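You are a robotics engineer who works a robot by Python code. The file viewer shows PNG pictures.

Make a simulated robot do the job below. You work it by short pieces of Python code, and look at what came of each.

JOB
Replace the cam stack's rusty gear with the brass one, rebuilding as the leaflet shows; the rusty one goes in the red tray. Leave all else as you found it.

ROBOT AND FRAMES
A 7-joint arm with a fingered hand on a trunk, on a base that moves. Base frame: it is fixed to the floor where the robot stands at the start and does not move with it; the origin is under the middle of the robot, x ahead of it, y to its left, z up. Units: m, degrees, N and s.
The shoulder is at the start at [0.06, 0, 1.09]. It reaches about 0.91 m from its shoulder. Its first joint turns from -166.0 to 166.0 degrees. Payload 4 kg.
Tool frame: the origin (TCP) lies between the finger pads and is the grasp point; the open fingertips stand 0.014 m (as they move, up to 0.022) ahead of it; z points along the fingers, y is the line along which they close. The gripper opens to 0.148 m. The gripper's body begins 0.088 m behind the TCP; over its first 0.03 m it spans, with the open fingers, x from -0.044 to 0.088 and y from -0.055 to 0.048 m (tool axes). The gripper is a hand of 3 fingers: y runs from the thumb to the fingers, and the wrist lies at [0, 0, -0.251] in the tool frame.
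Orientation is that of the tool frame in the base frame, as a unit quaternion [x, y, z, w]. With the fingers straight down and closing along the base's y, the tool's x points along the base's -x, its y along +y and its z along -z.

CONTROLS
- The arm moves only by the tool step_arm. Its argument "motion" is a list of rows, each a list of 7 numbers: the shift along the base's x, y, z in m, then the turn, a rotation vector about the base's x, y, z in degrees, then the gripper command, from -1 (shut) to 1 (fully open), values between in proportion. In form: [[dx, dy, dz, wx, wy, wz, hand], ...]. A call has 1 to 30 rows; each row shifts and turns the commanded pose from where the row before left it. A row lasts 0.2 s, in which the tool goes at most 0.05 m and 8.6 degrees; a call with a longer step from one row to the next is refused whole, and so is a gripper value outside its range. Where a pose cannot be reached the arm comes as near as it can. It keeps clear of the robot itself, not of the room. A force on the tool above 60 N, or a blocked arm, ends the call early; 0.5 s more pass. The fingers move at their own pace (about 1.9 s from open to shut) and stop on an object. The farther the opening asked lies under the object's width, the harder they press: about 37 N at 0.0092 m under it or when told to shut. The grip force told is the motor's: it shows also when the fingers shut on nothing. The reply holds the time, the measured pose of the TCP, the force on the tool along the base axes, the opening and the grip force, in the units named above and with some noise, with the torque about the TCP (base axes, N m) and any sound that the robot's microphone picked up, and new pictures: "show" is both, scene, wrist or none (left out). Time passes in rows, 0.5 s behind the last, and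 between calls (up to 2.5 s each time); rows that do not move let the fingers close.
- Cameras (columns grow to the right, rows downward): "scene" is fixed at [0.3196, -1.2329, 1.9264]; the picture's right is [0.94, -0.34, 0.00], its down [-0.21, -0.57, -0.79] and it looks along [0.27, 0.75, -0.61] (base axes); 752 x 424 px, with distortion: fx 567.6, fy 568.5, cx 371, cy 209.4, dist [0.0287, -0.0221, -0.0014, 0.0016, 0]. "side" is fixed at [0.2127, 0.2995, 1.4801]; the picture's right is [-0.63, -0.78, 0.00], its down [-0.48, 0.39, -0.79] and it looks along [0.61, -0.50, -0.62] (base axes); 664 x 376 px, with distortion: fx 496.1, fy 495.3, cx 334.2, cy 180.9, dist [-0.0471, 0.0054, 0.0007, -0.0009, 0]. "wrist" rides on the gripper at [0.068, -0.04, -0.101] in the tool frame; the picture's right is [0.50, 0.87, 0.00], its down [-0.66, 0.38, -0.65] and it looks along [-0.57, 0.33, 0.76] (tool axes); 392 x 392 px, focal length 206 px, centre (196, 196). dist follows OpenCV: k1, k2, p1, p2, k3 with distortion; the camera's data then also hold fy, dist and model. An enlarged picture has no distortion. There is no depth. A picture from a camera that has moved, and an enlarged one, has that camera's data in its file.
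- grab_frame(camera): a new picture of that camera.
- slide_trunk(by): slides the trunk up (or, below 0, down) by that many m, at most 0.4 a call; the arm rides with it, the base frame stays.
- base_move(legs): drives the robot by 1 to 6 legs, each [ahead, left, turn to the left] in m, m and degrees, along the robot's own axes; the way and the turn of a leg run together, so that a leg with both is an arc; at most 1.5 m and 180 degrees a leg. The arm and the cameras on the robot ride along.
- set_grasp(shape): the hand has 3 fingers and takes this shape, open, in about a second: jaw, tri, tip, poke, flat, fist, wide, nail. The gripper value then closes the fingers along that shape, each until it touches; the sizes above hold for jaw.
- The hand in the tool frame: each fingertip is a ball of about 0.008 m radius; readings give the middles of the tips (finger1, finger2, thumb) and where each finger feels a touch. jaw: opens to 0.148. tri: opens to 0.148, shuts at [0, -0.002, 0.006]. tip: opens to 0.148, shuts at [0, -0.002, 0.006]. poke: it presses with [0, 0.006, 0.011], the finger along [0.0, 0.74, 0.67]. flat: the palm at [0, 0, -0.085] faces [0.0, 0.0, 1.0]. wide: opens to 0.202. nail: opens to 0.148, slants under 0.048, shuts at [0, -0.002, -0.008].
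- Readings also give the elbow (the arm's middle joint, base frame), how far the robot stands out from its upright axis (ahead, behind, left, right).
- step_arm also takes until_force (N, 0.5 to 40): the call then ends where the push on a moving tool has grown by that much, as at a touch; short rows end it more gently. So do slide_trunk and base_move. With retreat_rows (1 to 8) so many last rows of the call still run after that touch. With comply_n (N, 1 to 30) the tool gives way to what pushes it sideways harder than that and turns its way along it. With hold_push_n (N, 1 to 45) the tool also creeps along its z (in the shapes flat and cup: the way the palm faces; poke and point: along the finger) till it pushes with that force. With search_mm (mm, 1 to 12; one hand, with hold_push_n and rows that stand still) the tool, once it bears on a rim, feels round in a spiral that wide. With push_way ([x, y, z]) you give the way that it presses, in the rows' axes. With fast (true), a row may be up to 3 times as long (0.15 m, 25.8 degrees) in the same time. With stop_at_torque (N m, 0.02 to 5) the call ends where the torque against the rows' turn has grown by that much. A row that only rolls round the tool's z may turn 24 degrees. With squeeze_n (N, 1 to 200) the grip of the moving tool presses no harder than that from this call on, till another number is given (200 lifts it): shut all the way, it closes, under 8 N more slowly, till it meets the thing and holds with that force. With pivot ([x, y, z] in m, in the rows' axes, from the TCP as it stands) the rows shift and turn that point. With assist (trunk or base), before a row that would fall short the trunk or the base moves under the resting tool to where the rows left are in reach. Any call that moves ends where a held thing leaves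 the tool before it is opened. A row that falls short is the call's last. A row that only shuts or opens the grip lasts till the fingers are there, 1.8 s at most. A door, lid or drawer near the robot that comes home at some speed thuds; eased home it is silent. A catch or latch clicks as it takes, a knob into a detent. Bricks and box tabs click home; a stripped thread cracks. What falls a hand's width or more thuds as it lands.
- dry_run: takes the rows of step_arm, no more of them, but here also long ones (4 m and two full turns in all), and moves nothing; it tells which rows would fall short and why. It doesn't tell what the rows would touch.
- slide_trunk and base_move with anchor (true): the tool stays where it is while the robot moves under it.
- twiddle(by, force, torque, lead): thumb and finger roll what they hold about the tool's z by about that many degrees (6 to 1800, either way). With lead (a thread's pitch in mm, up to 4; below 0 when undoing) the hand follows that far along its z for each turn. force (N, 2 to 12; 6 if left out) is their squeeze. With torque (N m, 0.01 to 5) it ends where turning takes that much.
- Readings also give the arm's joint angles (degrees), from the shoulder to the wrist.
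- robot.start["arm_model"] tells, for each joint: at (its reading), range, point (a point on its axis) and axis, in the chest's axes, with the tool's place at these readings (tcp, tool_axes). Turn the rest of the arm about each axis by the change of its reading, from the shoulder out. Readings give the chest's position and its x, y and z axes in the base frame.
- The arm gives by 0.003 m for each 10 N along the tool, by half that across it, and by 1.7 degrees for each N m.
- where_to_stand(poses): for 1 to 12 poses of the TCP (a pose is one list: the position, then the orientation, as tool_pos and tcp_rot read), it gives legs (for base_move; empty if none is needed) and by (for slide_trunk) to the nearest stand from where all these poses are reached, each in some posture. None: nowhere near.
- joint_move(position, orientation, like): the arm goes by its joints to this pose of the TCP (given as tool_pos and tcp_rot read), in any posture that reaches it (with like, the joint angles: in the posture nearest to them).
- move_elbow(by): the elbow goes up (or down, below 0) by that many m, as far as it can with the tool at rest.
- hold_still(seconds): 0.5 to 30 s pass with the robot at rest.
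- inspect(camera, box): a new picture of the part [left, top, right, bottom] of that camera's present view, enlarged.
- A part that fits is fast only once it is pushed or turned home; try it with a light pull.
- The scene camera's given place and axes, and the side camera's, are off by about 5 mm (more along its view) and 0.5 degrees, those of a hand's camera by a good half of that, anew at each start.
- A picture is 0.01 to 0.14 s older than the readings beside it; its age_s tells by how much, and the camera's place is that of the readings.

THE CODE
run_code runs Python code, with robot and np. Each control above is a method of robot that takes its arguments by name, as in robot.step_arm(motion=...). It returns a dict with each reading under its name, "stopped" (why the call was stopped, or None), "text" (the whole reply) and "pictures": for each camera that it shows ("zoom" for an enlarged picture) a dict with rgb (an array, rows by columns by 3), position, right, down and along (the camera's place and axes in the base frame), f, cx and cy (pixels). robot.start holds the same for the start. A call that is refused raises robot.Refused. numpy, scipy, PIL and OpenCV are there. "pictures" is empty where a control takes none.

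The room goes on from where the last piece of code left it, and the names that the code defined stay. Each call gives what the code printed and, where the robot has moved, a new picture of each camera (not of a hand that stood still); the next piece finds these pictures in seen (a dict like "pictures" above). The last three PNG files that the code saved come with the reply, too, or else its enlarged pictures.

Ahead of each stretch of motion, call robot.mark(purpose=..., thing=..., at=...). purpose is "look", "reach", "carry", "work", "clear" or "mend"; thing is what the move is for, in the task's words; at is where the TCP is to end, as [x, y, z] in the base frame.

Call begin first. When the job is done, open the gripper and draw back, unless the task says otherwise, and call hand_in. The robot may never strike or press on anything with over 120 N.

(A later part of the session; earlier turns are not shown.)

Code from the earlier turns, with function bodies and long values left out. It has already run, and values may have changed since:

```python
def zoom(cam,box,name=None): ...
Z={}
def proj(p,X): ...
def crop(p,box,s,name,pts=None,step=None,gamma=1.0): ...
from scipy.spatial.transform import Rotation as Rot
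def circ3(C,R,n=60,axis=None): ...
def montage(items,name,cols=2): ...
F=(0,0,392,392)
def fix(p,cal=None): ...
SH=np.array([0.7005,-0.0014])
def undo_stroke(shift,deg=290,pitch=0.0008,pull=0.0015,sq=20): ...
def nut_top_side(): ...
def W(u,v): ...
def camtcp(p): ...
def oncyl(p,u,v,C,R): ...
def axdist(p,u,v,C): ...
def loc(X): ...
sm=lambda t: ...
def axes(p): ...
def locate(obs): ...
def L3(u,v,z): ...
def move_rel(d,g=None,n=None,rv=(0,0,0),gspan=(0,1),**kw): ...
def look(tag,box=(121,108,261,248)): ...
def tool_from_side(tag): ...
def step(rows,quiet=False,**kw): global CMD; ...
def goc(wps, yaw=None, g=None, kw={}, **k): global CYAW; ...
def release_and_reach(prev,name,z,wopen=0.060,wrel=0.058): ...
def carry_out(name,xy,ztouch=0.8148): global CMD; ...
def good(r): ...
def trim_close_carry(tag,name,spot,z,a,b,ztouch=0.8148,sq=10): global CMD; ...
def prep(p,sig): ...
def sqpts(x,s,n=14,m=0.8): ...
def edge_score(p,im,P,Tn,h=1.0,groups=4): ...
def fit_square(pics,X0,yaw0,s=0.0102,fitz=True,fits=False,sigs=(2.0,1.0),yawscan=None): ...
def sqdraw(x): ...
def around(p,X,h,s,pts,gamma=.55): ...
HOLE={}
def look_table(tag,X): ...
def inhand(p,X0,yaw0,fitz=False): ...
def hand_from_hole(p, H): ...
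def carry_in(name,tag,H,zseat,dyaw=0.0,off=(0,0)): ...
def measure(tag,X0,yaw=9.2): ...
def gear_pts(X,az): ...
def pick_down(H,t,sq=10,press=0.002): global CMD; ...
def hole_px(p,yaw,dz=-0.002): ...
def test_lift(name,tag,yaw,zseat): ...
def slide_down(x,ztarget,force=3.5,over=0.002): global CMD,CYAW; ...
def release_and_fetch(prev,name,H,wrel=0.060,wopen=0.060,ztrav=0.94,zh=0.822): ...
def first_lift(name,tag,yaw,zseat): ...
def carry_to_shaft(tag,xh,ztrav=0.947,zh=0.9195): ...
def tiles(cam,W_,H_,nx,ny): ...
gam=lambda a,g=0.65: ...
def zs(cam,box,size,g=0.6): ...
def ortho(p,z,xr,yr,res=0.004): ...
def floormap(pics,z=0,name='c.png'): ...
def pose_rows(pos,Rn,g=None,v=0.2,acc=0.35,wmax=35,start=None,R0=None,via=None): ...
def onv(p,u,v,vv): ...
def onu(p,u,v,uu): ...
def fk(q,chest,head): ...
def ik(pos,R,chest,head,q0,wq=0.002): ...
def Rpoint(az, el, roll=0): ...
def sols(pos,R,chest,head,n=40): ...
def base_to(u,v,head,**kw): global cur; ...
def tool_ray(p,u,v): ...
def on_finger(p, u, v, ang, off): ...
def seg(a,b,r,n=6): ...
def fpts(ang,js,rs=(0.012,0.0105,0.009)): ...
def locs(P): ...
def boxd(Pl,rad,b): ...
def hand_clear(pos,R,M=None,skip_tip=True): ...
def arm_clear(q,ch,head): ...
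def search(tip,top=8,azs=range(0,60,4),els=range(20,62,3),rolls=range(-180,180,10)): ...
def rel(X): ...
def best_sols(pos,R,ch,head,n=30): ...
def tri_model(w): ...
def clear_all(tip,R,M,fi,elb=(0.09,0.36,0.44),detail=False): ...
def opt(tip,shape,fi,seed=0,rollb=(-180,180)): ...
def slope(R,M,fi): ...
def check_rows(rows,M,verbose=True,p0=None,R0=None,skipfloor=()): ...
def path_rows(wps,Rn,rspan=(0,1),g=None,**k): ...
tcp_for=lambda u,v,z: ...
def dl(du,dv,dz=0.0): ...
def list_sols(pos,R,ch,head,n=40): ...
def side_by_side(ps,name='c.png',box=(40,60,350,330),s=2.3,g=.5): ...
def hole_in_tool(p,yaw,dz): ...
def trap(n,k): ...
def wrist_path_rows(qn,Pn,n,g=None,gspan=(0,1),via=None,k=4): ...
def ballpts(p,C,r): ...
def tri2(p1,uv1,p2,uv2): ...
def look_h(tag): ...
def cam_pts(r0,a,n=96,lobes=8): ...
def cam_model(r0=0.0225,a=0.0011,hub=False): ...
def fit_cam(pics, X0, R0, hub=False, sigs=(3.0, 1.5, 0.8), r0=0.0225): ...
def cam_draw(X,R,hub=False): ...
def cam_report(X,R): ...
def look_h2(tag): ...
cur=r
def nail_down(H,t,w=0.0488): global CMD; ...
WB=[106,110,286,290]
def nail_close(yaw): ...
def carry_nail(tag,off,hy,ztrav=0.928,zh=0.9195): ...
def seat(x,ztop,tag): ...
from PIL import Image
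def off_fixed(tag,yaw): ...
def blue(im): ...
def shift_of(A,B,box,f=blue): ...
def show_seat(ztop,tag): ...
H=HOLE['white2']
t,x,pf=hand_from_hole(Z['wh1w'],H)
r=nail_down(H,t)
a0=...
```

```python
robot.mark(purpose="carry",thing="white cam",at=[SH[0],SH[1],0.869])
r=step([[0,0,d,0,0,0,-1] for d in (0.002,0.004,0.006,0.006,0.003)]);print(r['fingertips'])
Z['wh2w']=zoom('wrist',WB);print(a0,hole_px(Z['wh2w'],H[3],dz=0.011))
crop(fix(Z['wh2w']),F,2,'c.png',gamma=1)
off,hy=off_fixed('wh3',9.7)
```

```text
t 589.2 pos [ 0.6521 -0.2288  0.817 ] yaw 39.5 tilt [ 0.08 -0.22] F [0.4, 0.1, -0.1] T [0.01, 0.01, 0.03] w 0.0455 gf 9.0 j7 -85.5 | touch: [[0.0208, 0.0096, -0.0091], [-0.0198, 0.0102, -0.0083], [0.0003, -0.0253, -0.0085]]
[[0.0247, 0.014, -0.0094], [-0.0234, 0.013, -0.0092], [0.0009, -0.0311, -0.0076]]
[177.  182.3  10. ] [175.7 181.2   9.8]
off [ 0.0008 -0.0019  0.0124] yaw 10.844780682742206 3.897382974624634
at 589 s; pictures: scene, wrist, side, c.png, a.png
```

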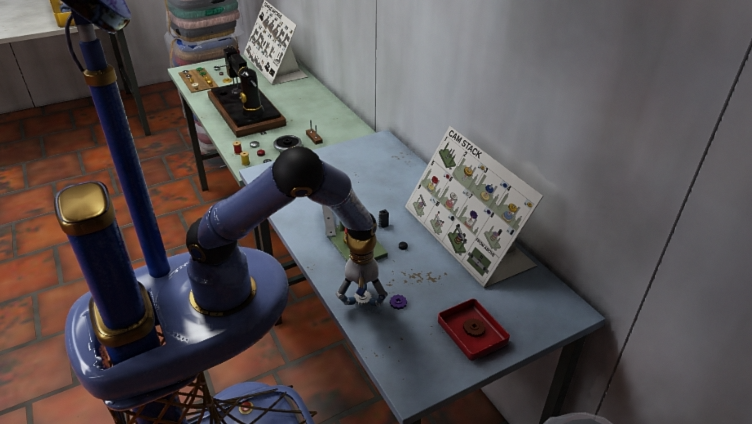

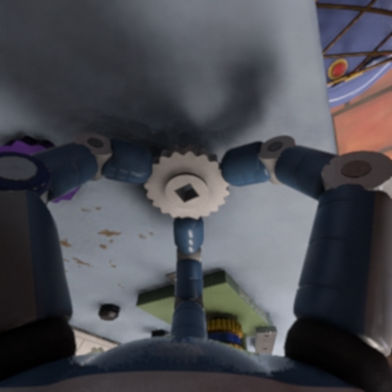

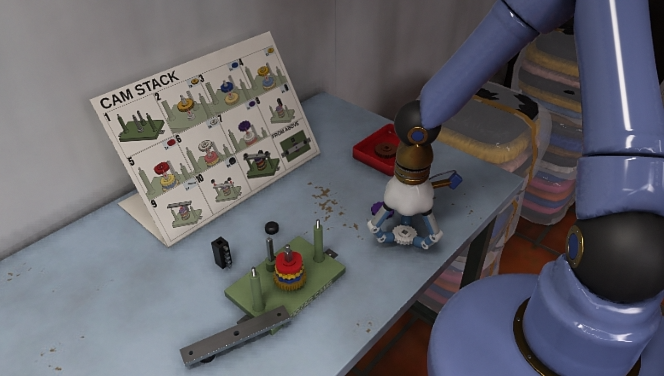

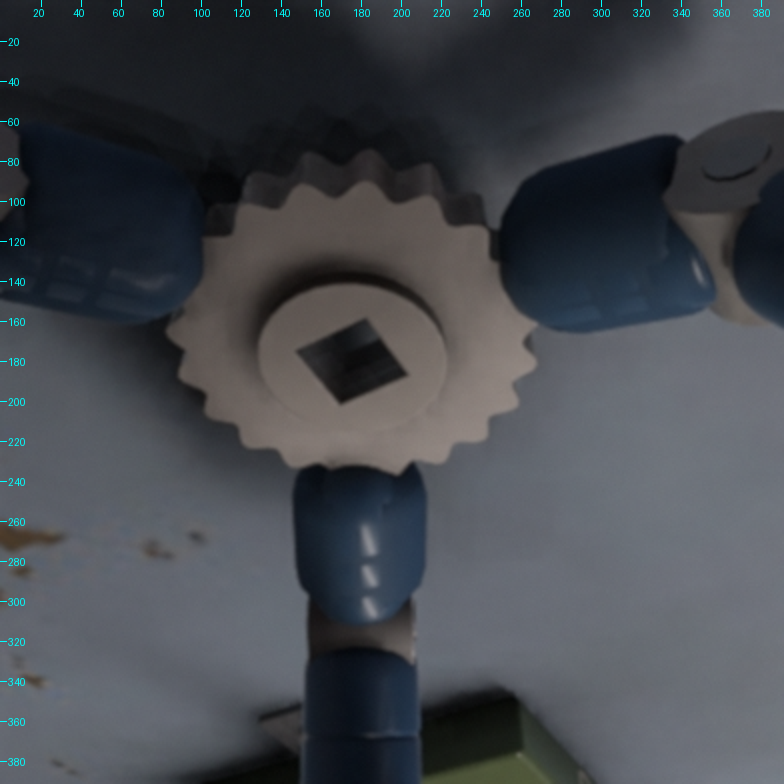

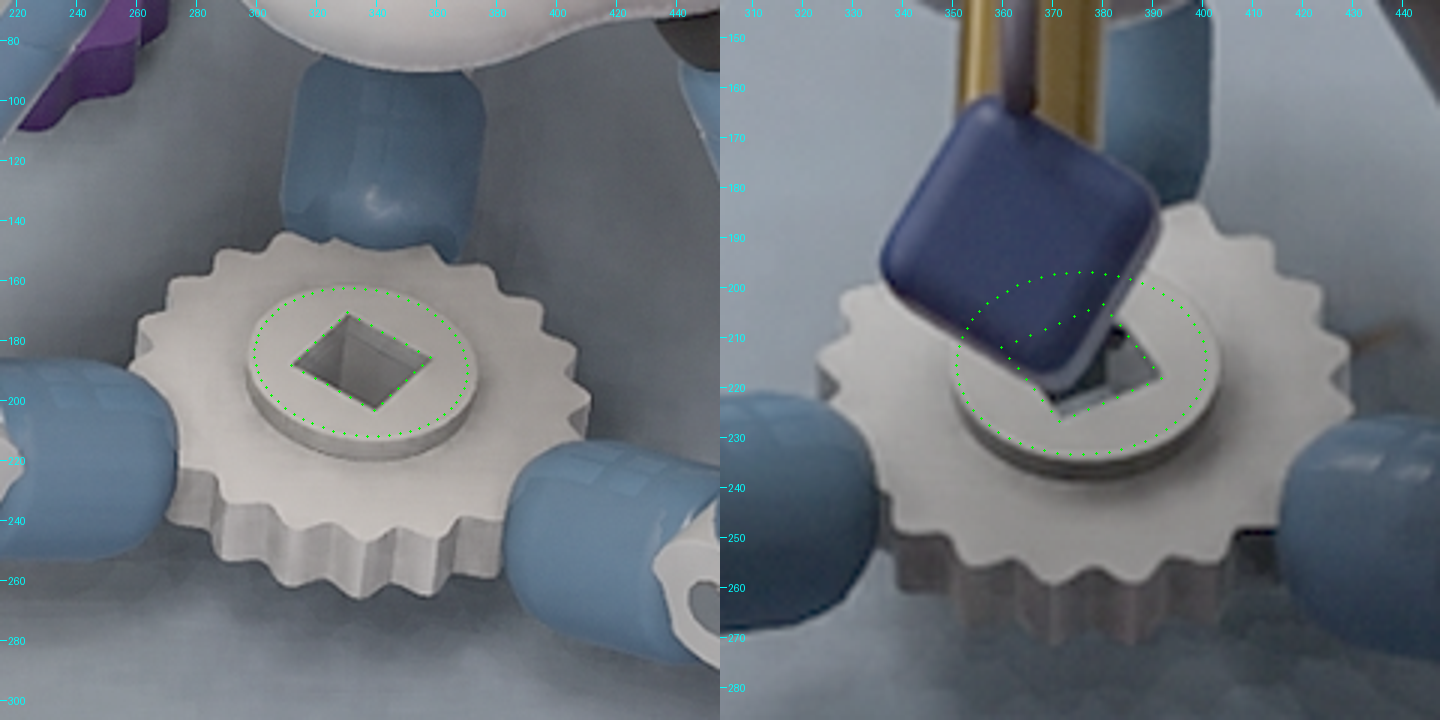

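```python
CMD=np.array(cur['tool_pos'])
x,xw=carry_nail('wh4',np.array([0.0006,-0.0018,0.012]),10.0)
```

```text
t 594.5 pos [0.7006 0.0013 0.9083] yaw 38.8 tilt [-0.22 -0.08] F [0.4, 0.3, -0.1] T [0.01, 0.0, 0.02] w 0.0413 gf 8.9 j7 -70.3 | touch: [[0.0215, 0.0095, -0.0086], [-0.0202, 0.0096, -0.0082], [0.0002, -0.0252, -0.0082]]
[[0.0249, 0.0133, -0.0086], [-0.0254, 0.0124, -0.0087], [0.0, -0.0299, -0.0079]]
px [176.5 181.4  10.5]
hole [0.0011 0.0002 0.9186] yaw 11.0 score 4.79
wrist yaw 10.4 offset [0.0002 0.0015]
at 594 s; pictures: scene, wrist, side, a.png, c.png
```

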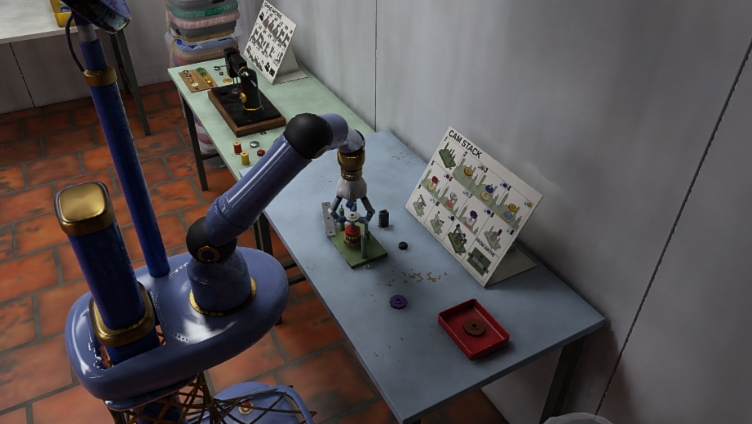

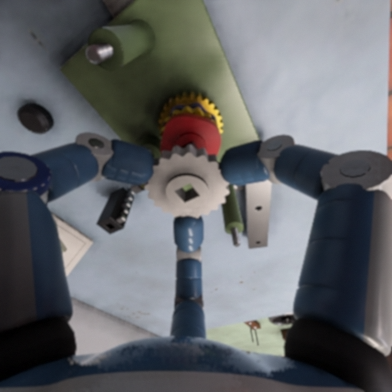

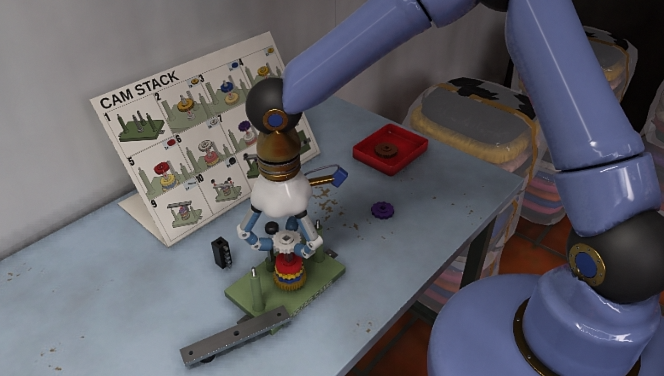

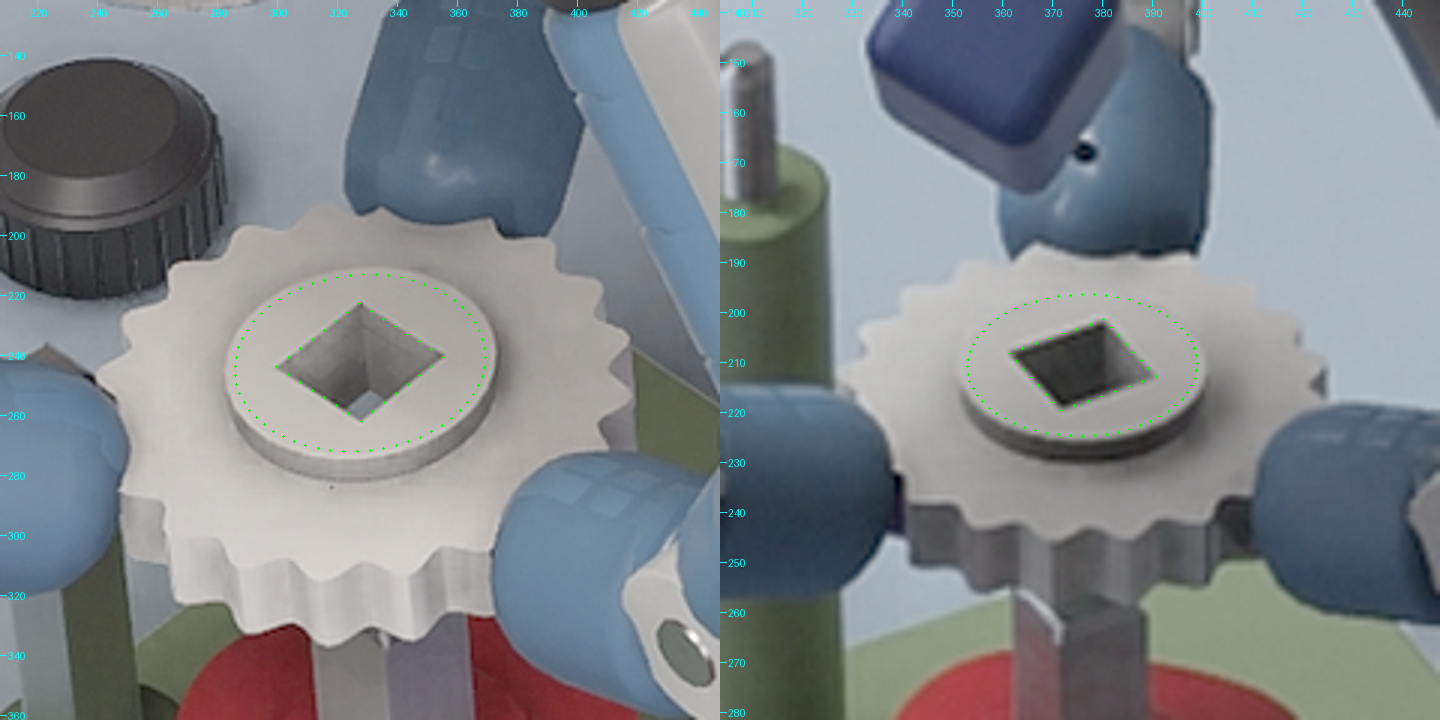

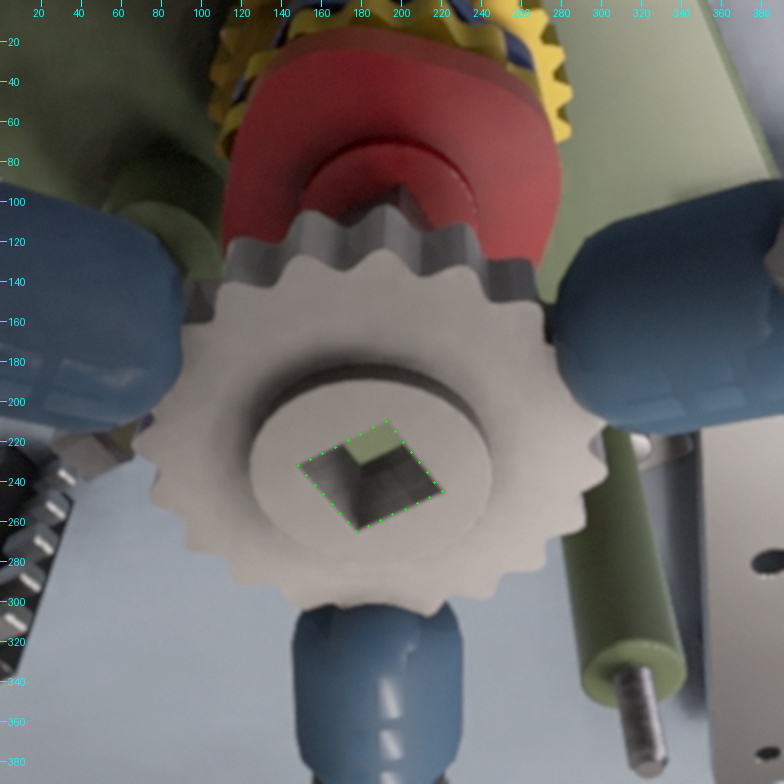

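```python
x2=x.copy();x2[:2]-=[0.0005,0.0003];x2[3]=10.7
r=slide_down(x2,CMD[2]-(x[2]-0.880),force=4.5,over=0.003)
show_seat(0.880,'wh5')
```

```text
t 597.3 pos [0.7008 0.0006 0.8683] yaw 37.1 tilt [-0.22 -0.07] F [-0.7, -0.3, 2.1] T [0.02, -0.03, 0.0] w 0.0423 gf 8.8 j7 -65.0 STOP stopped in row 10: the force on the tool changed by as much as was asked; the commanded pose now lies on the row's line, as far along as the tool got | touch: [[0.0209, 0.0101, -0.0088], [-0.0193, 0.011, -0.0087], [0.001, -0.0247, -0.0092]]
[[0.0249, 0.0133, -0.0086], [-0.0237, 0.0131, -0.0089], [-0.0006, -0.0295, -0.0093]]
at 597 s; pictures: scene, wrist, side, a.png
```

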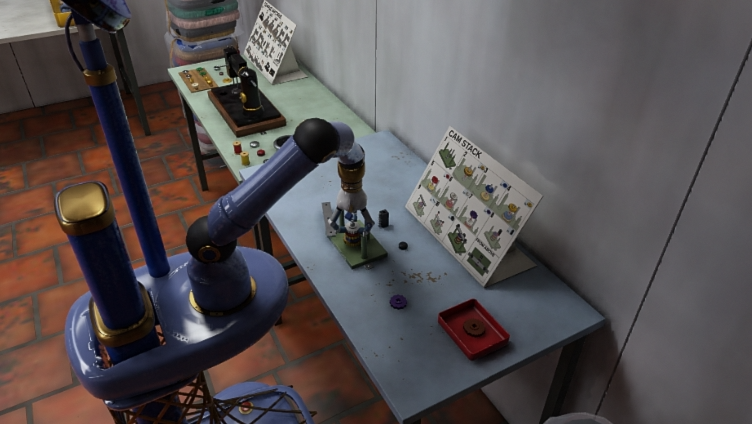

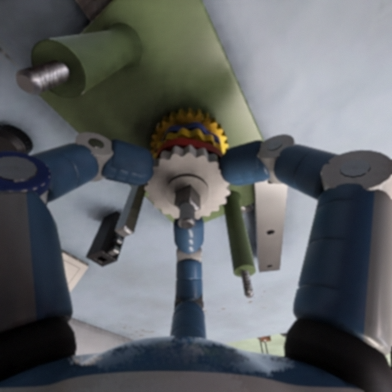

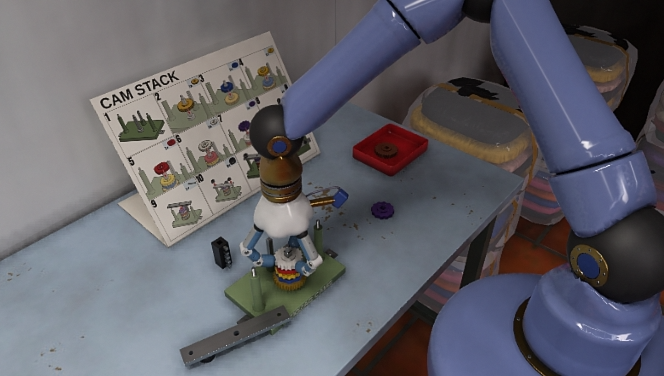

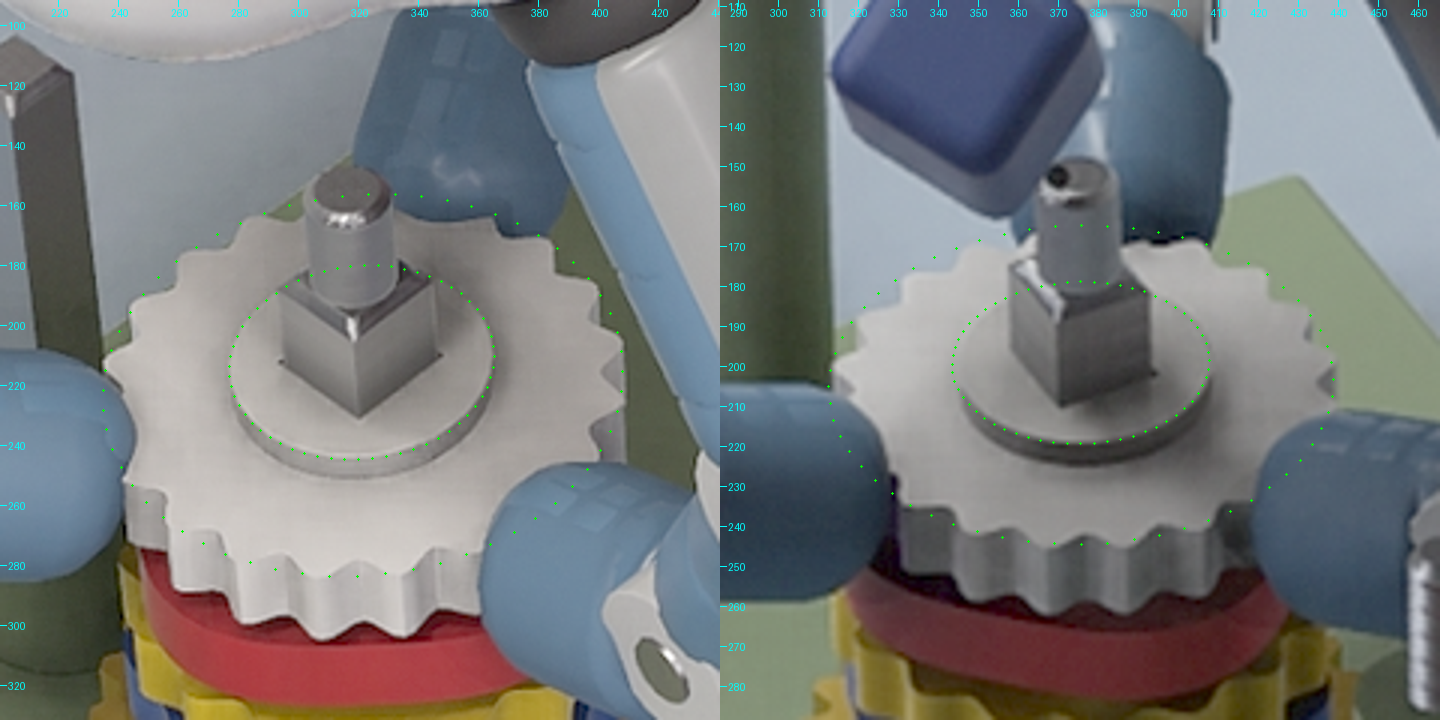

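```python
H=HOLE['purple2']
release_and_fetch('white cam','purple cam',H,wrel=0.052,wopen=0.052,ztrav=0.93,zh=0.818)
Z['pu1w']=zoom('wrist',[121,108,261,248]);t,x,pf=hand_from_hole(Z['pu1w'],H)
print('true tcp',t,'hole',H,'reading',cur['tool_pos'],x)
crop(pf,F,2,'c.png',gamma=.6,pts=proj(pf,sqdraw(x)))
Z['pu1s']=zoom('side',[235,220,345,282]);Image.fromarray(Z['pu1s']['rgb']).save('a.png')
```

```text
released 0.0514 [0.0, -0.1, 0.3] None
t 602.3 pos [ 0.7439 -0.2589  0.8189] yaw 40.1 tilt [-0.22 -0.08] F [0.7, 0.3, 0.4] T [0.03, -0.02, 0.0] w 0.0519 gf 0.1 j7 -98.6
[[0.0292, 0.0167, -0.0061], [-0.03, 0.0166, -0.0064], [0.0004, -0.0339, -0.005]]
true tcp [ 0.7426 -0.2587  0.8174] hole [ 0.7434 -0.261   0.8115 10.0311  0.0103] reading [0.7439, -0.2589, 0.8189] [ 0.7438 -0.2607  0.8115  9.8511  0.0103]
at 602 s; pictures: scene, wrist, side, c.png, a.png
```

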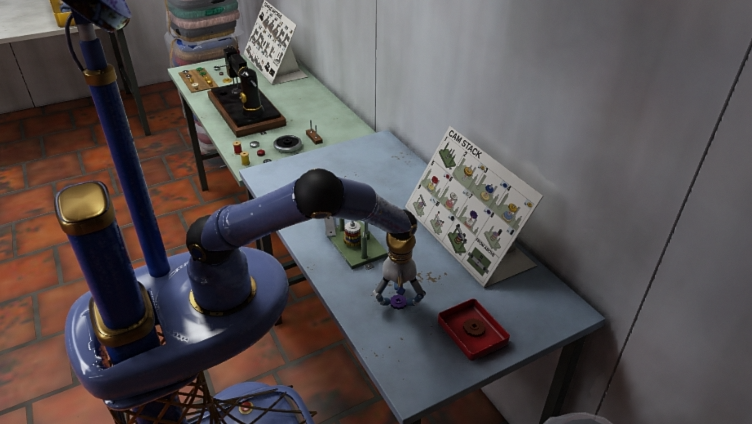

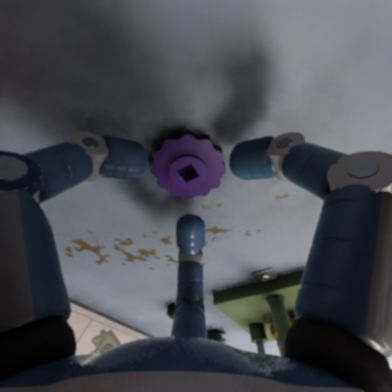

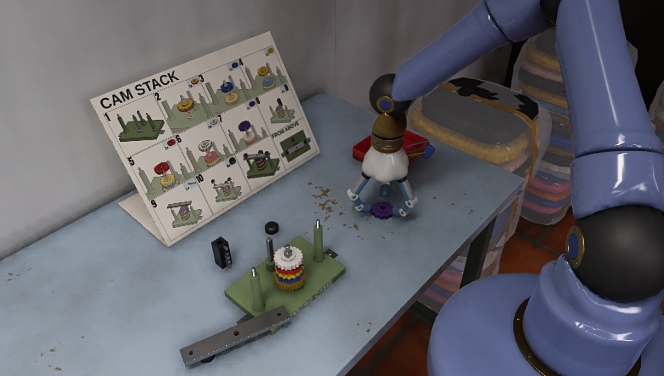

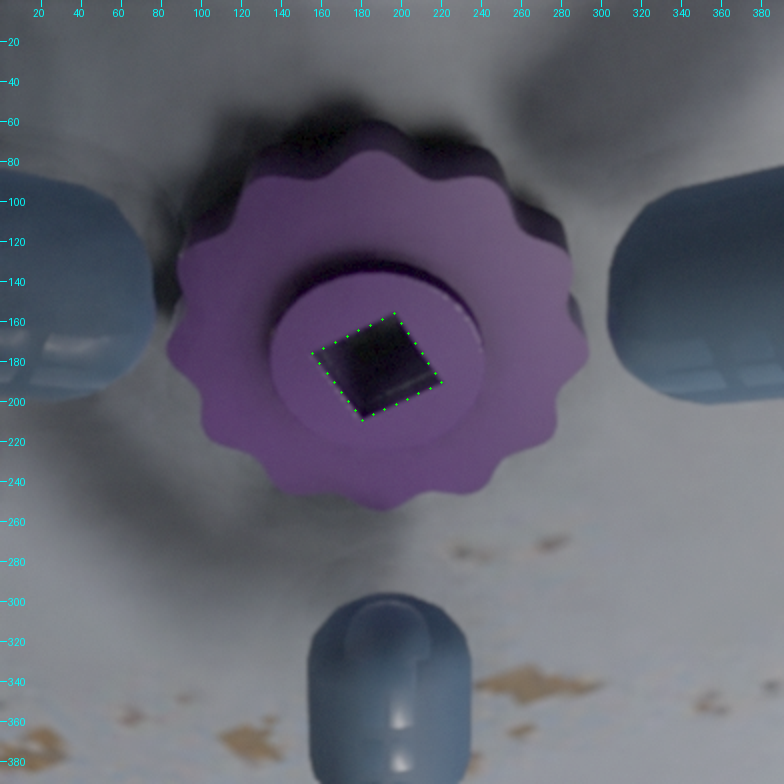

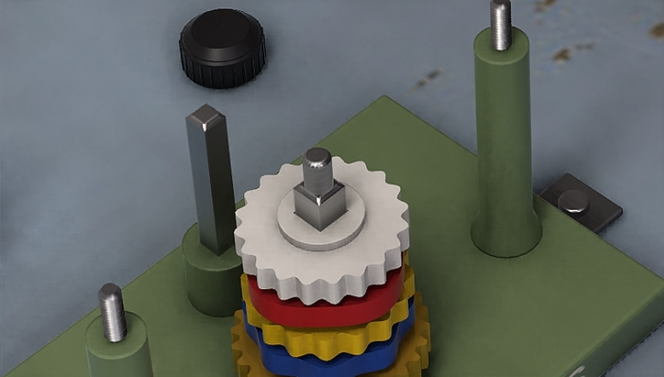

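```python
robot.mark(purpose="reach",thing="purple cam",at=[H[0],H[1],0.800])
r=nail_down(H,t)
if r['tool_pos'][2]<0.8035:
    a0=nail_close(H[3])
crop(fix(zoom('wrist',WB)),F,2,'c.png',gamma=.6)
```

```text
t 605.3 pos [ 0.7435 -0.2629  0.8009] yaw 40.1 tilt [-0.11 -0.04] F [-0.4, -0.9, 3.0] T [0.05, -0.02, 0.02] w 0.0486 gf 0.1 j7 -98.0 | touch: [[0.0234, 0.0173, 0.0004], [-0.0245, 0.0129, 0.0001], None] | a touch in row 9; it went on from row 11: 
[[0.0286, 0.0163, -0.0082], [-0.028, 0.0167, -0.0074], [-0.0002, -0.0337, -0.0081]]
t 606.9 pos [ 0.7443 -0.2624  0.7993] yaw 40.1 tilt [0. 0.] F [-0.53, 0.58, 5.76] T [-0.04, -0.03, 0.0] w 0.0441 gf 3.9 j7 -97.7 | touch: [[0.0201, 0.0128, -0.006], [-0.0209, 0.0118, -0.0063], [0.0006, -0.0266, -0.004]]
[[0.0246, 0.0135, -0.009], [-0.026, 0.0143, -0.0089], [-0.0004, -0.0298, -0.009]]
t 607.6 pos [ 0.7446 -0.2626  0.7992] yaw 40.1 tilt [ 0.08 -0.22] F [-0.45, 0.26, 6.25] T [-0.03, -0.03, -0.01] w 0.0432 gf 8.9 j7 -97.6 | touch: [[0.0203, 0.0122, -0.0084], [-0.0205, 0.0114, -0.0083], [0.0, -0.0264, -0.0062]]
[[0.0246, 0.0135, -0.009], [-0.0254, 0.0143, -0.0084], [-0.0004, -0.0298, -0.009]]
[179.8 186.9  10. ]
at 608 s; pictures: scene, wrist, side, c.png
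```

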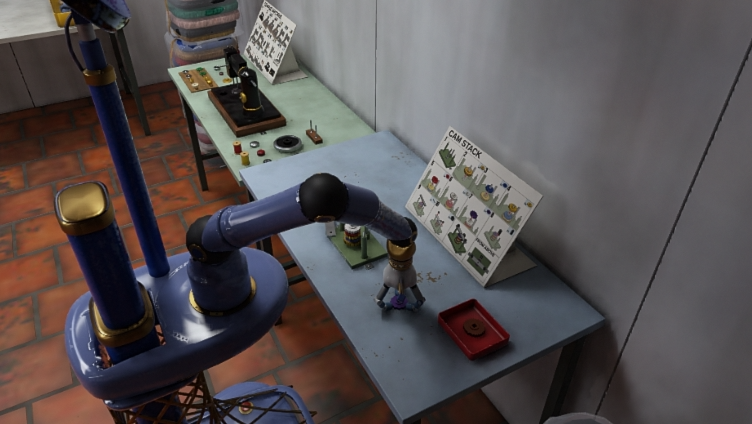

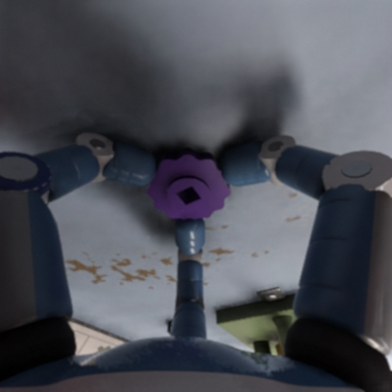

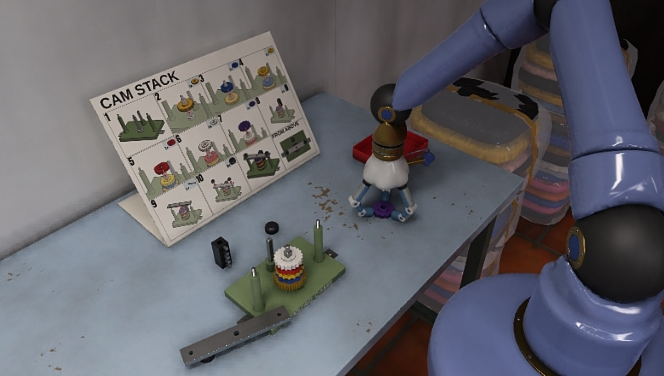

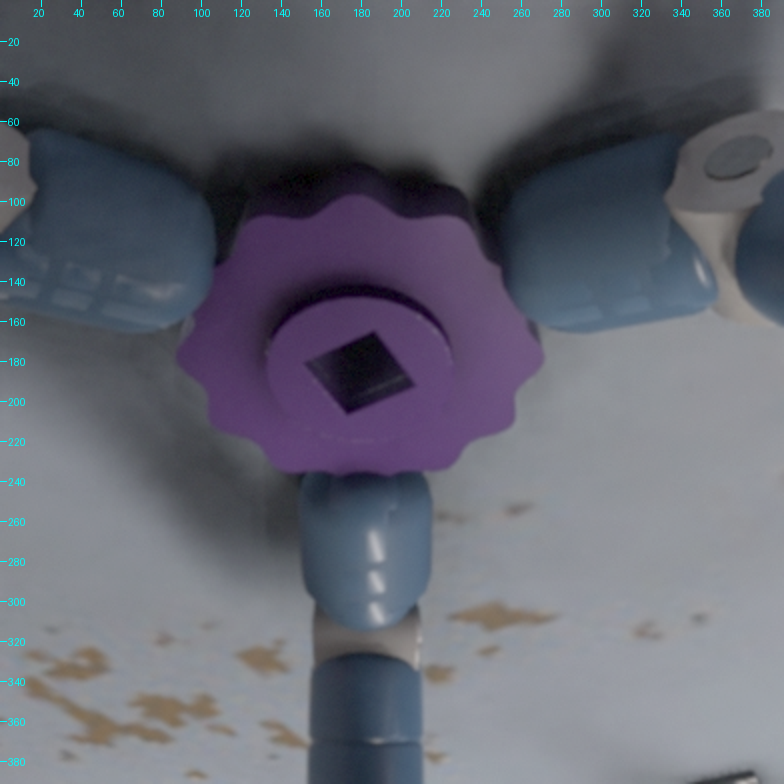

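```python
robot.mark(purpose="carry",thing="purple cam",at=[SH[0],SH[1],0.880])
r=step([[0,0,d,0,0,0,-1] for d in (0.002,0.004,0.006,0.006,0.003)]);print(r['fingertips'])
Z['pu2w']=zoom('wrist',WB);print(a0,hole_px(Z['pu2w'],H[3],dz=0.011))
crop(fix(Z['pu2w']),F,2,'c.png',gamma=.6)
off,hy=off_fixed('pu3',9.9)
```

```text
t 609.1 pos [ 0.7439 -0.2622  0.8167] yaw 40.1 tilt [-0.18 -0.19] F [0.0, 0.4, 0.0] T [0.02, -0.02, -0.03] w 0.0427 gf 9.4 j7 -99.3 | touch: [[0.0202, 0.0108, -0.0089], [-0.0198, 0.0108, -0.0089], [0.0001, -0.0237, -0.0078]]
[[0.0246, 0.0135, -0.009], [-0.0254, 0.0143, -0.0084], [0.0004, -0.0301, -0.008]]
[179.8 186.9  10. ] [179.2 186.1  10.1]
off [ 0.0035 -0.0041  0.0093] yaw 9.986948168513639 3.0290346145629883
at 609 s; pictures: scene, wrist, side, c.png, a.png
```

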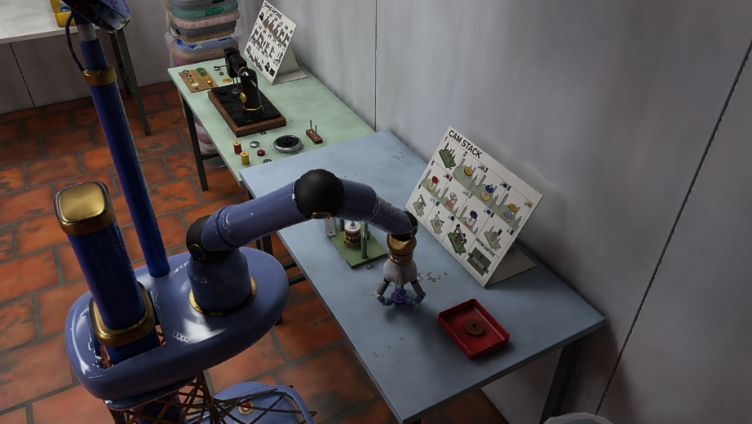

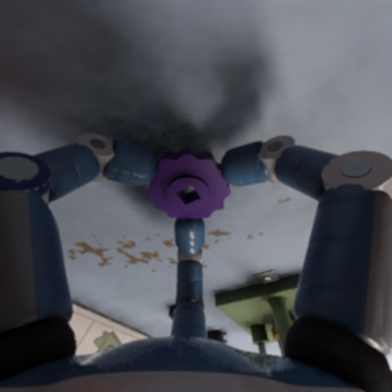

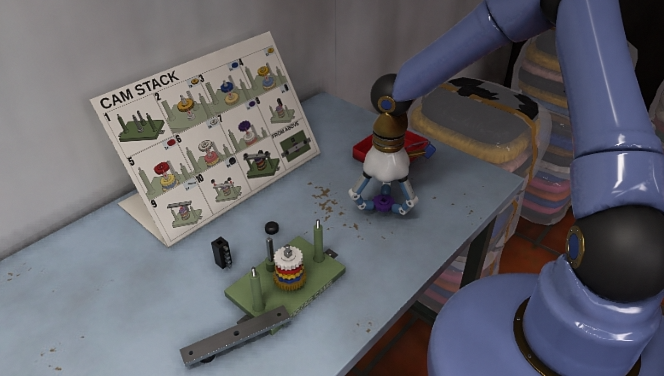

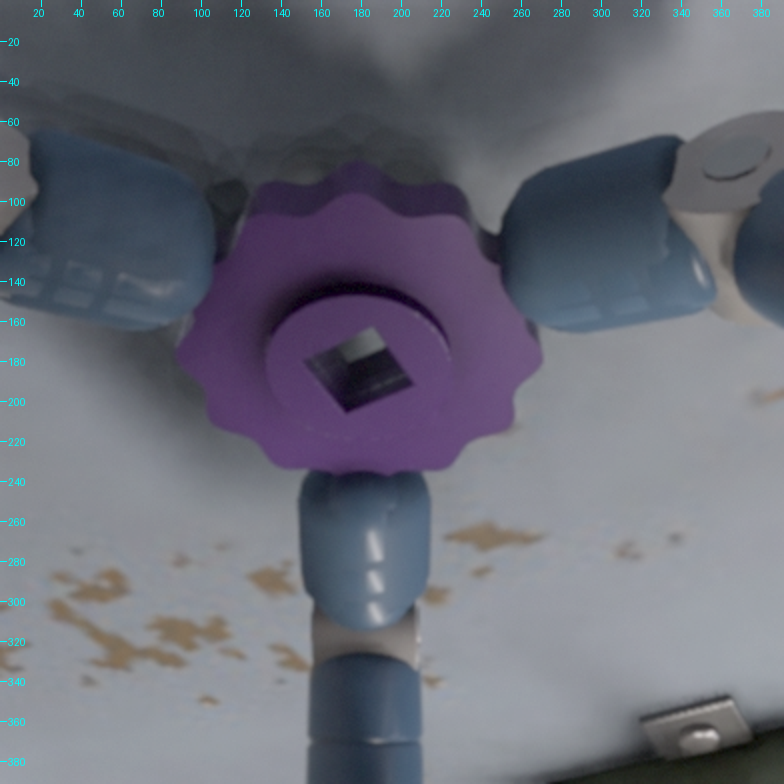

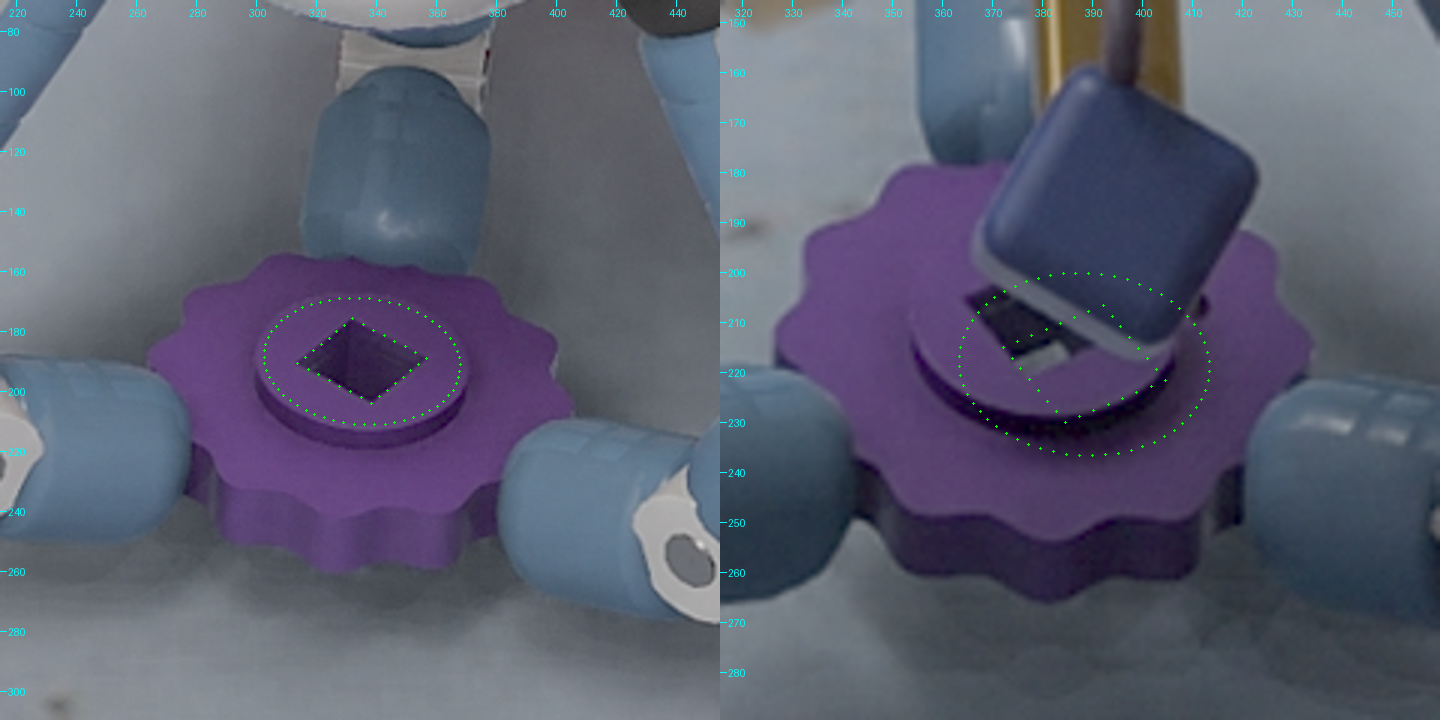

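```python
hw,_=hole_in_tool(Z['wh2w'],9.8,0.0115);hp,_=hole_in_tool(Z['pu2w'],10,0.0115)
Rt=Rot.from_quat(cur['tcp_rot']).as_matrix();dd=Rt@(hp-hw);print(dd)
off=np.array([0.0008,-0.0019,0.0115])+[dd[0],dd[1],0]
CMD=np.array(cur['tool_pos'])
x,xw=carry_nail('pu4',off,10.6)
```

```text
[-0.0002  0.0018  0.    ]
t 614.6 pos [ 0.7004 -0.0024  0.9085] yaw 38.6 tilt [ 0.18 -0.18] F [-0.5, -0.9, -0.7] T [0.0, 0.01, 0.0] w 0.042 gf 9.0 j7 -69.6 | touch: [[0.0195, 0.0108, -0.0084], [-0.0208, 0.0103, -0.0095], [-0.0002, -0.0243, -0.0075]]
[[0.0249, 0.0138, -0.008], [-0.0255, 0.0132, -0.0089], [0.0004, -0.0301, -0.008]]
px [178.2 185.1   8.5]
hole [ 0.0008 -0.0019  0.9195] yaw 8.1 score 3.66
wrist yaw 8.4 offset [0.0003 0.0017]
at 615 s; pictures: scene, wrist, side, a.png, c.png
```

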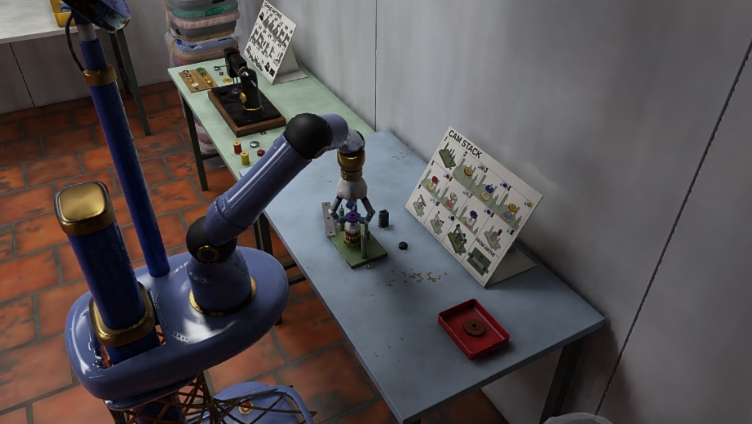

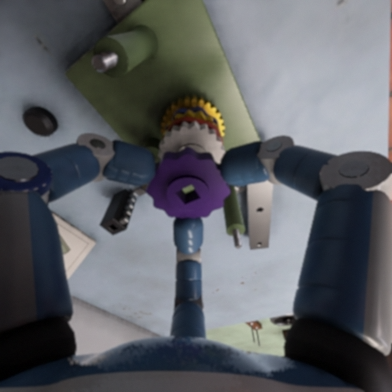

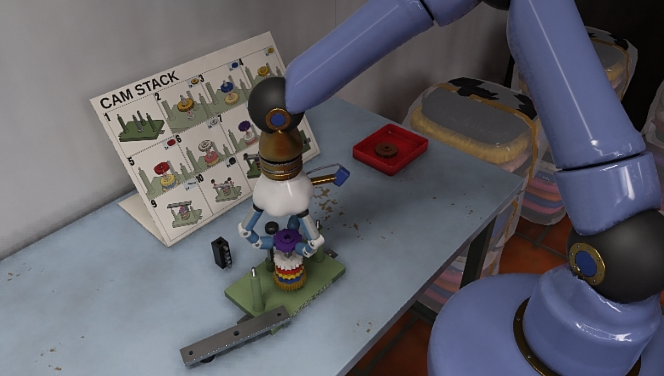

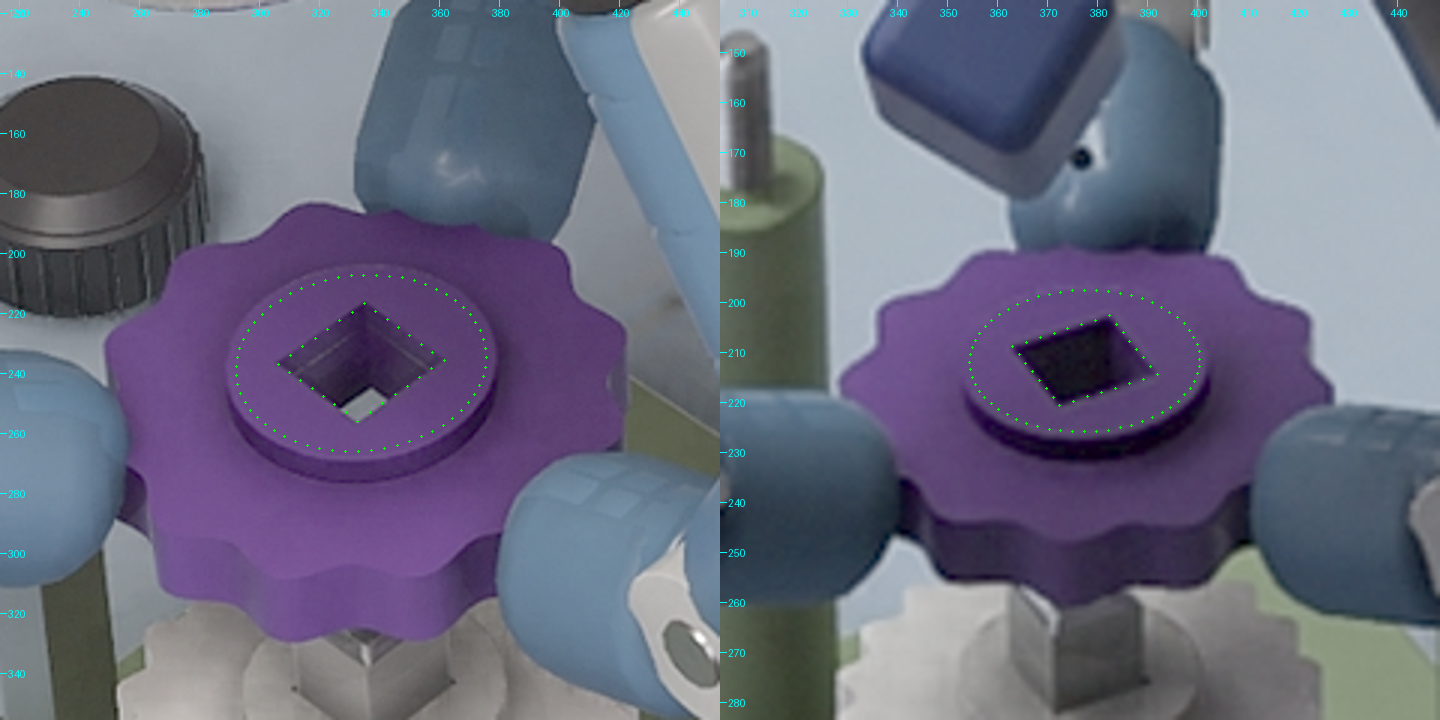

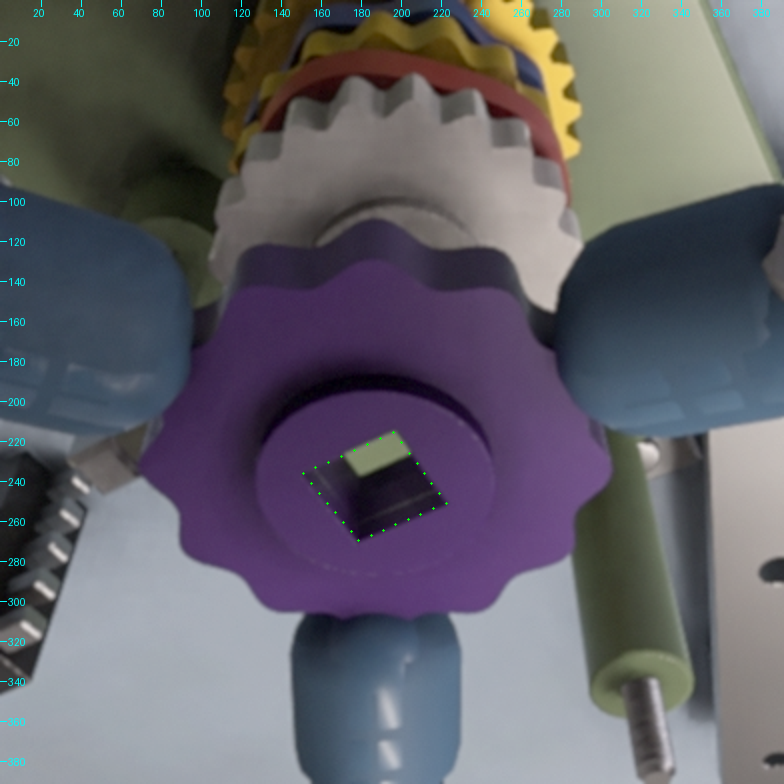

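```python
x2=x.copy();x2[:2]-=[0.0002,0.0];x2[3]=8.3
r=slide_down(x2,CMD[2]-(x[2]-0.891),force=4.5,over=0.003)
show_seat(0.891,'pu5')
```

```text
t 616.7 pos [ 0.6995 -0.0004  0.8783] yaw 39.5 tilt [ 0.25 -0.03] F [-0.5, -0.1, 2.7] T [0.01, -0.01, 0.02] w 0.0421 gf 8.9 j7 -67.8 | touch: [[0.0199, 0.0108, -0.0093], [-0.0205, 0.0116, -0.0086], [-0.0012, -0.0242, -0.0095]]
[[0.0254, 0.0123, -0.0089], [-0.0247, 0.0142, -0.0091], [0.0005, -0.0289, -0.009]]
at 617 s; pictures: scene, wrist, side, a.png
```

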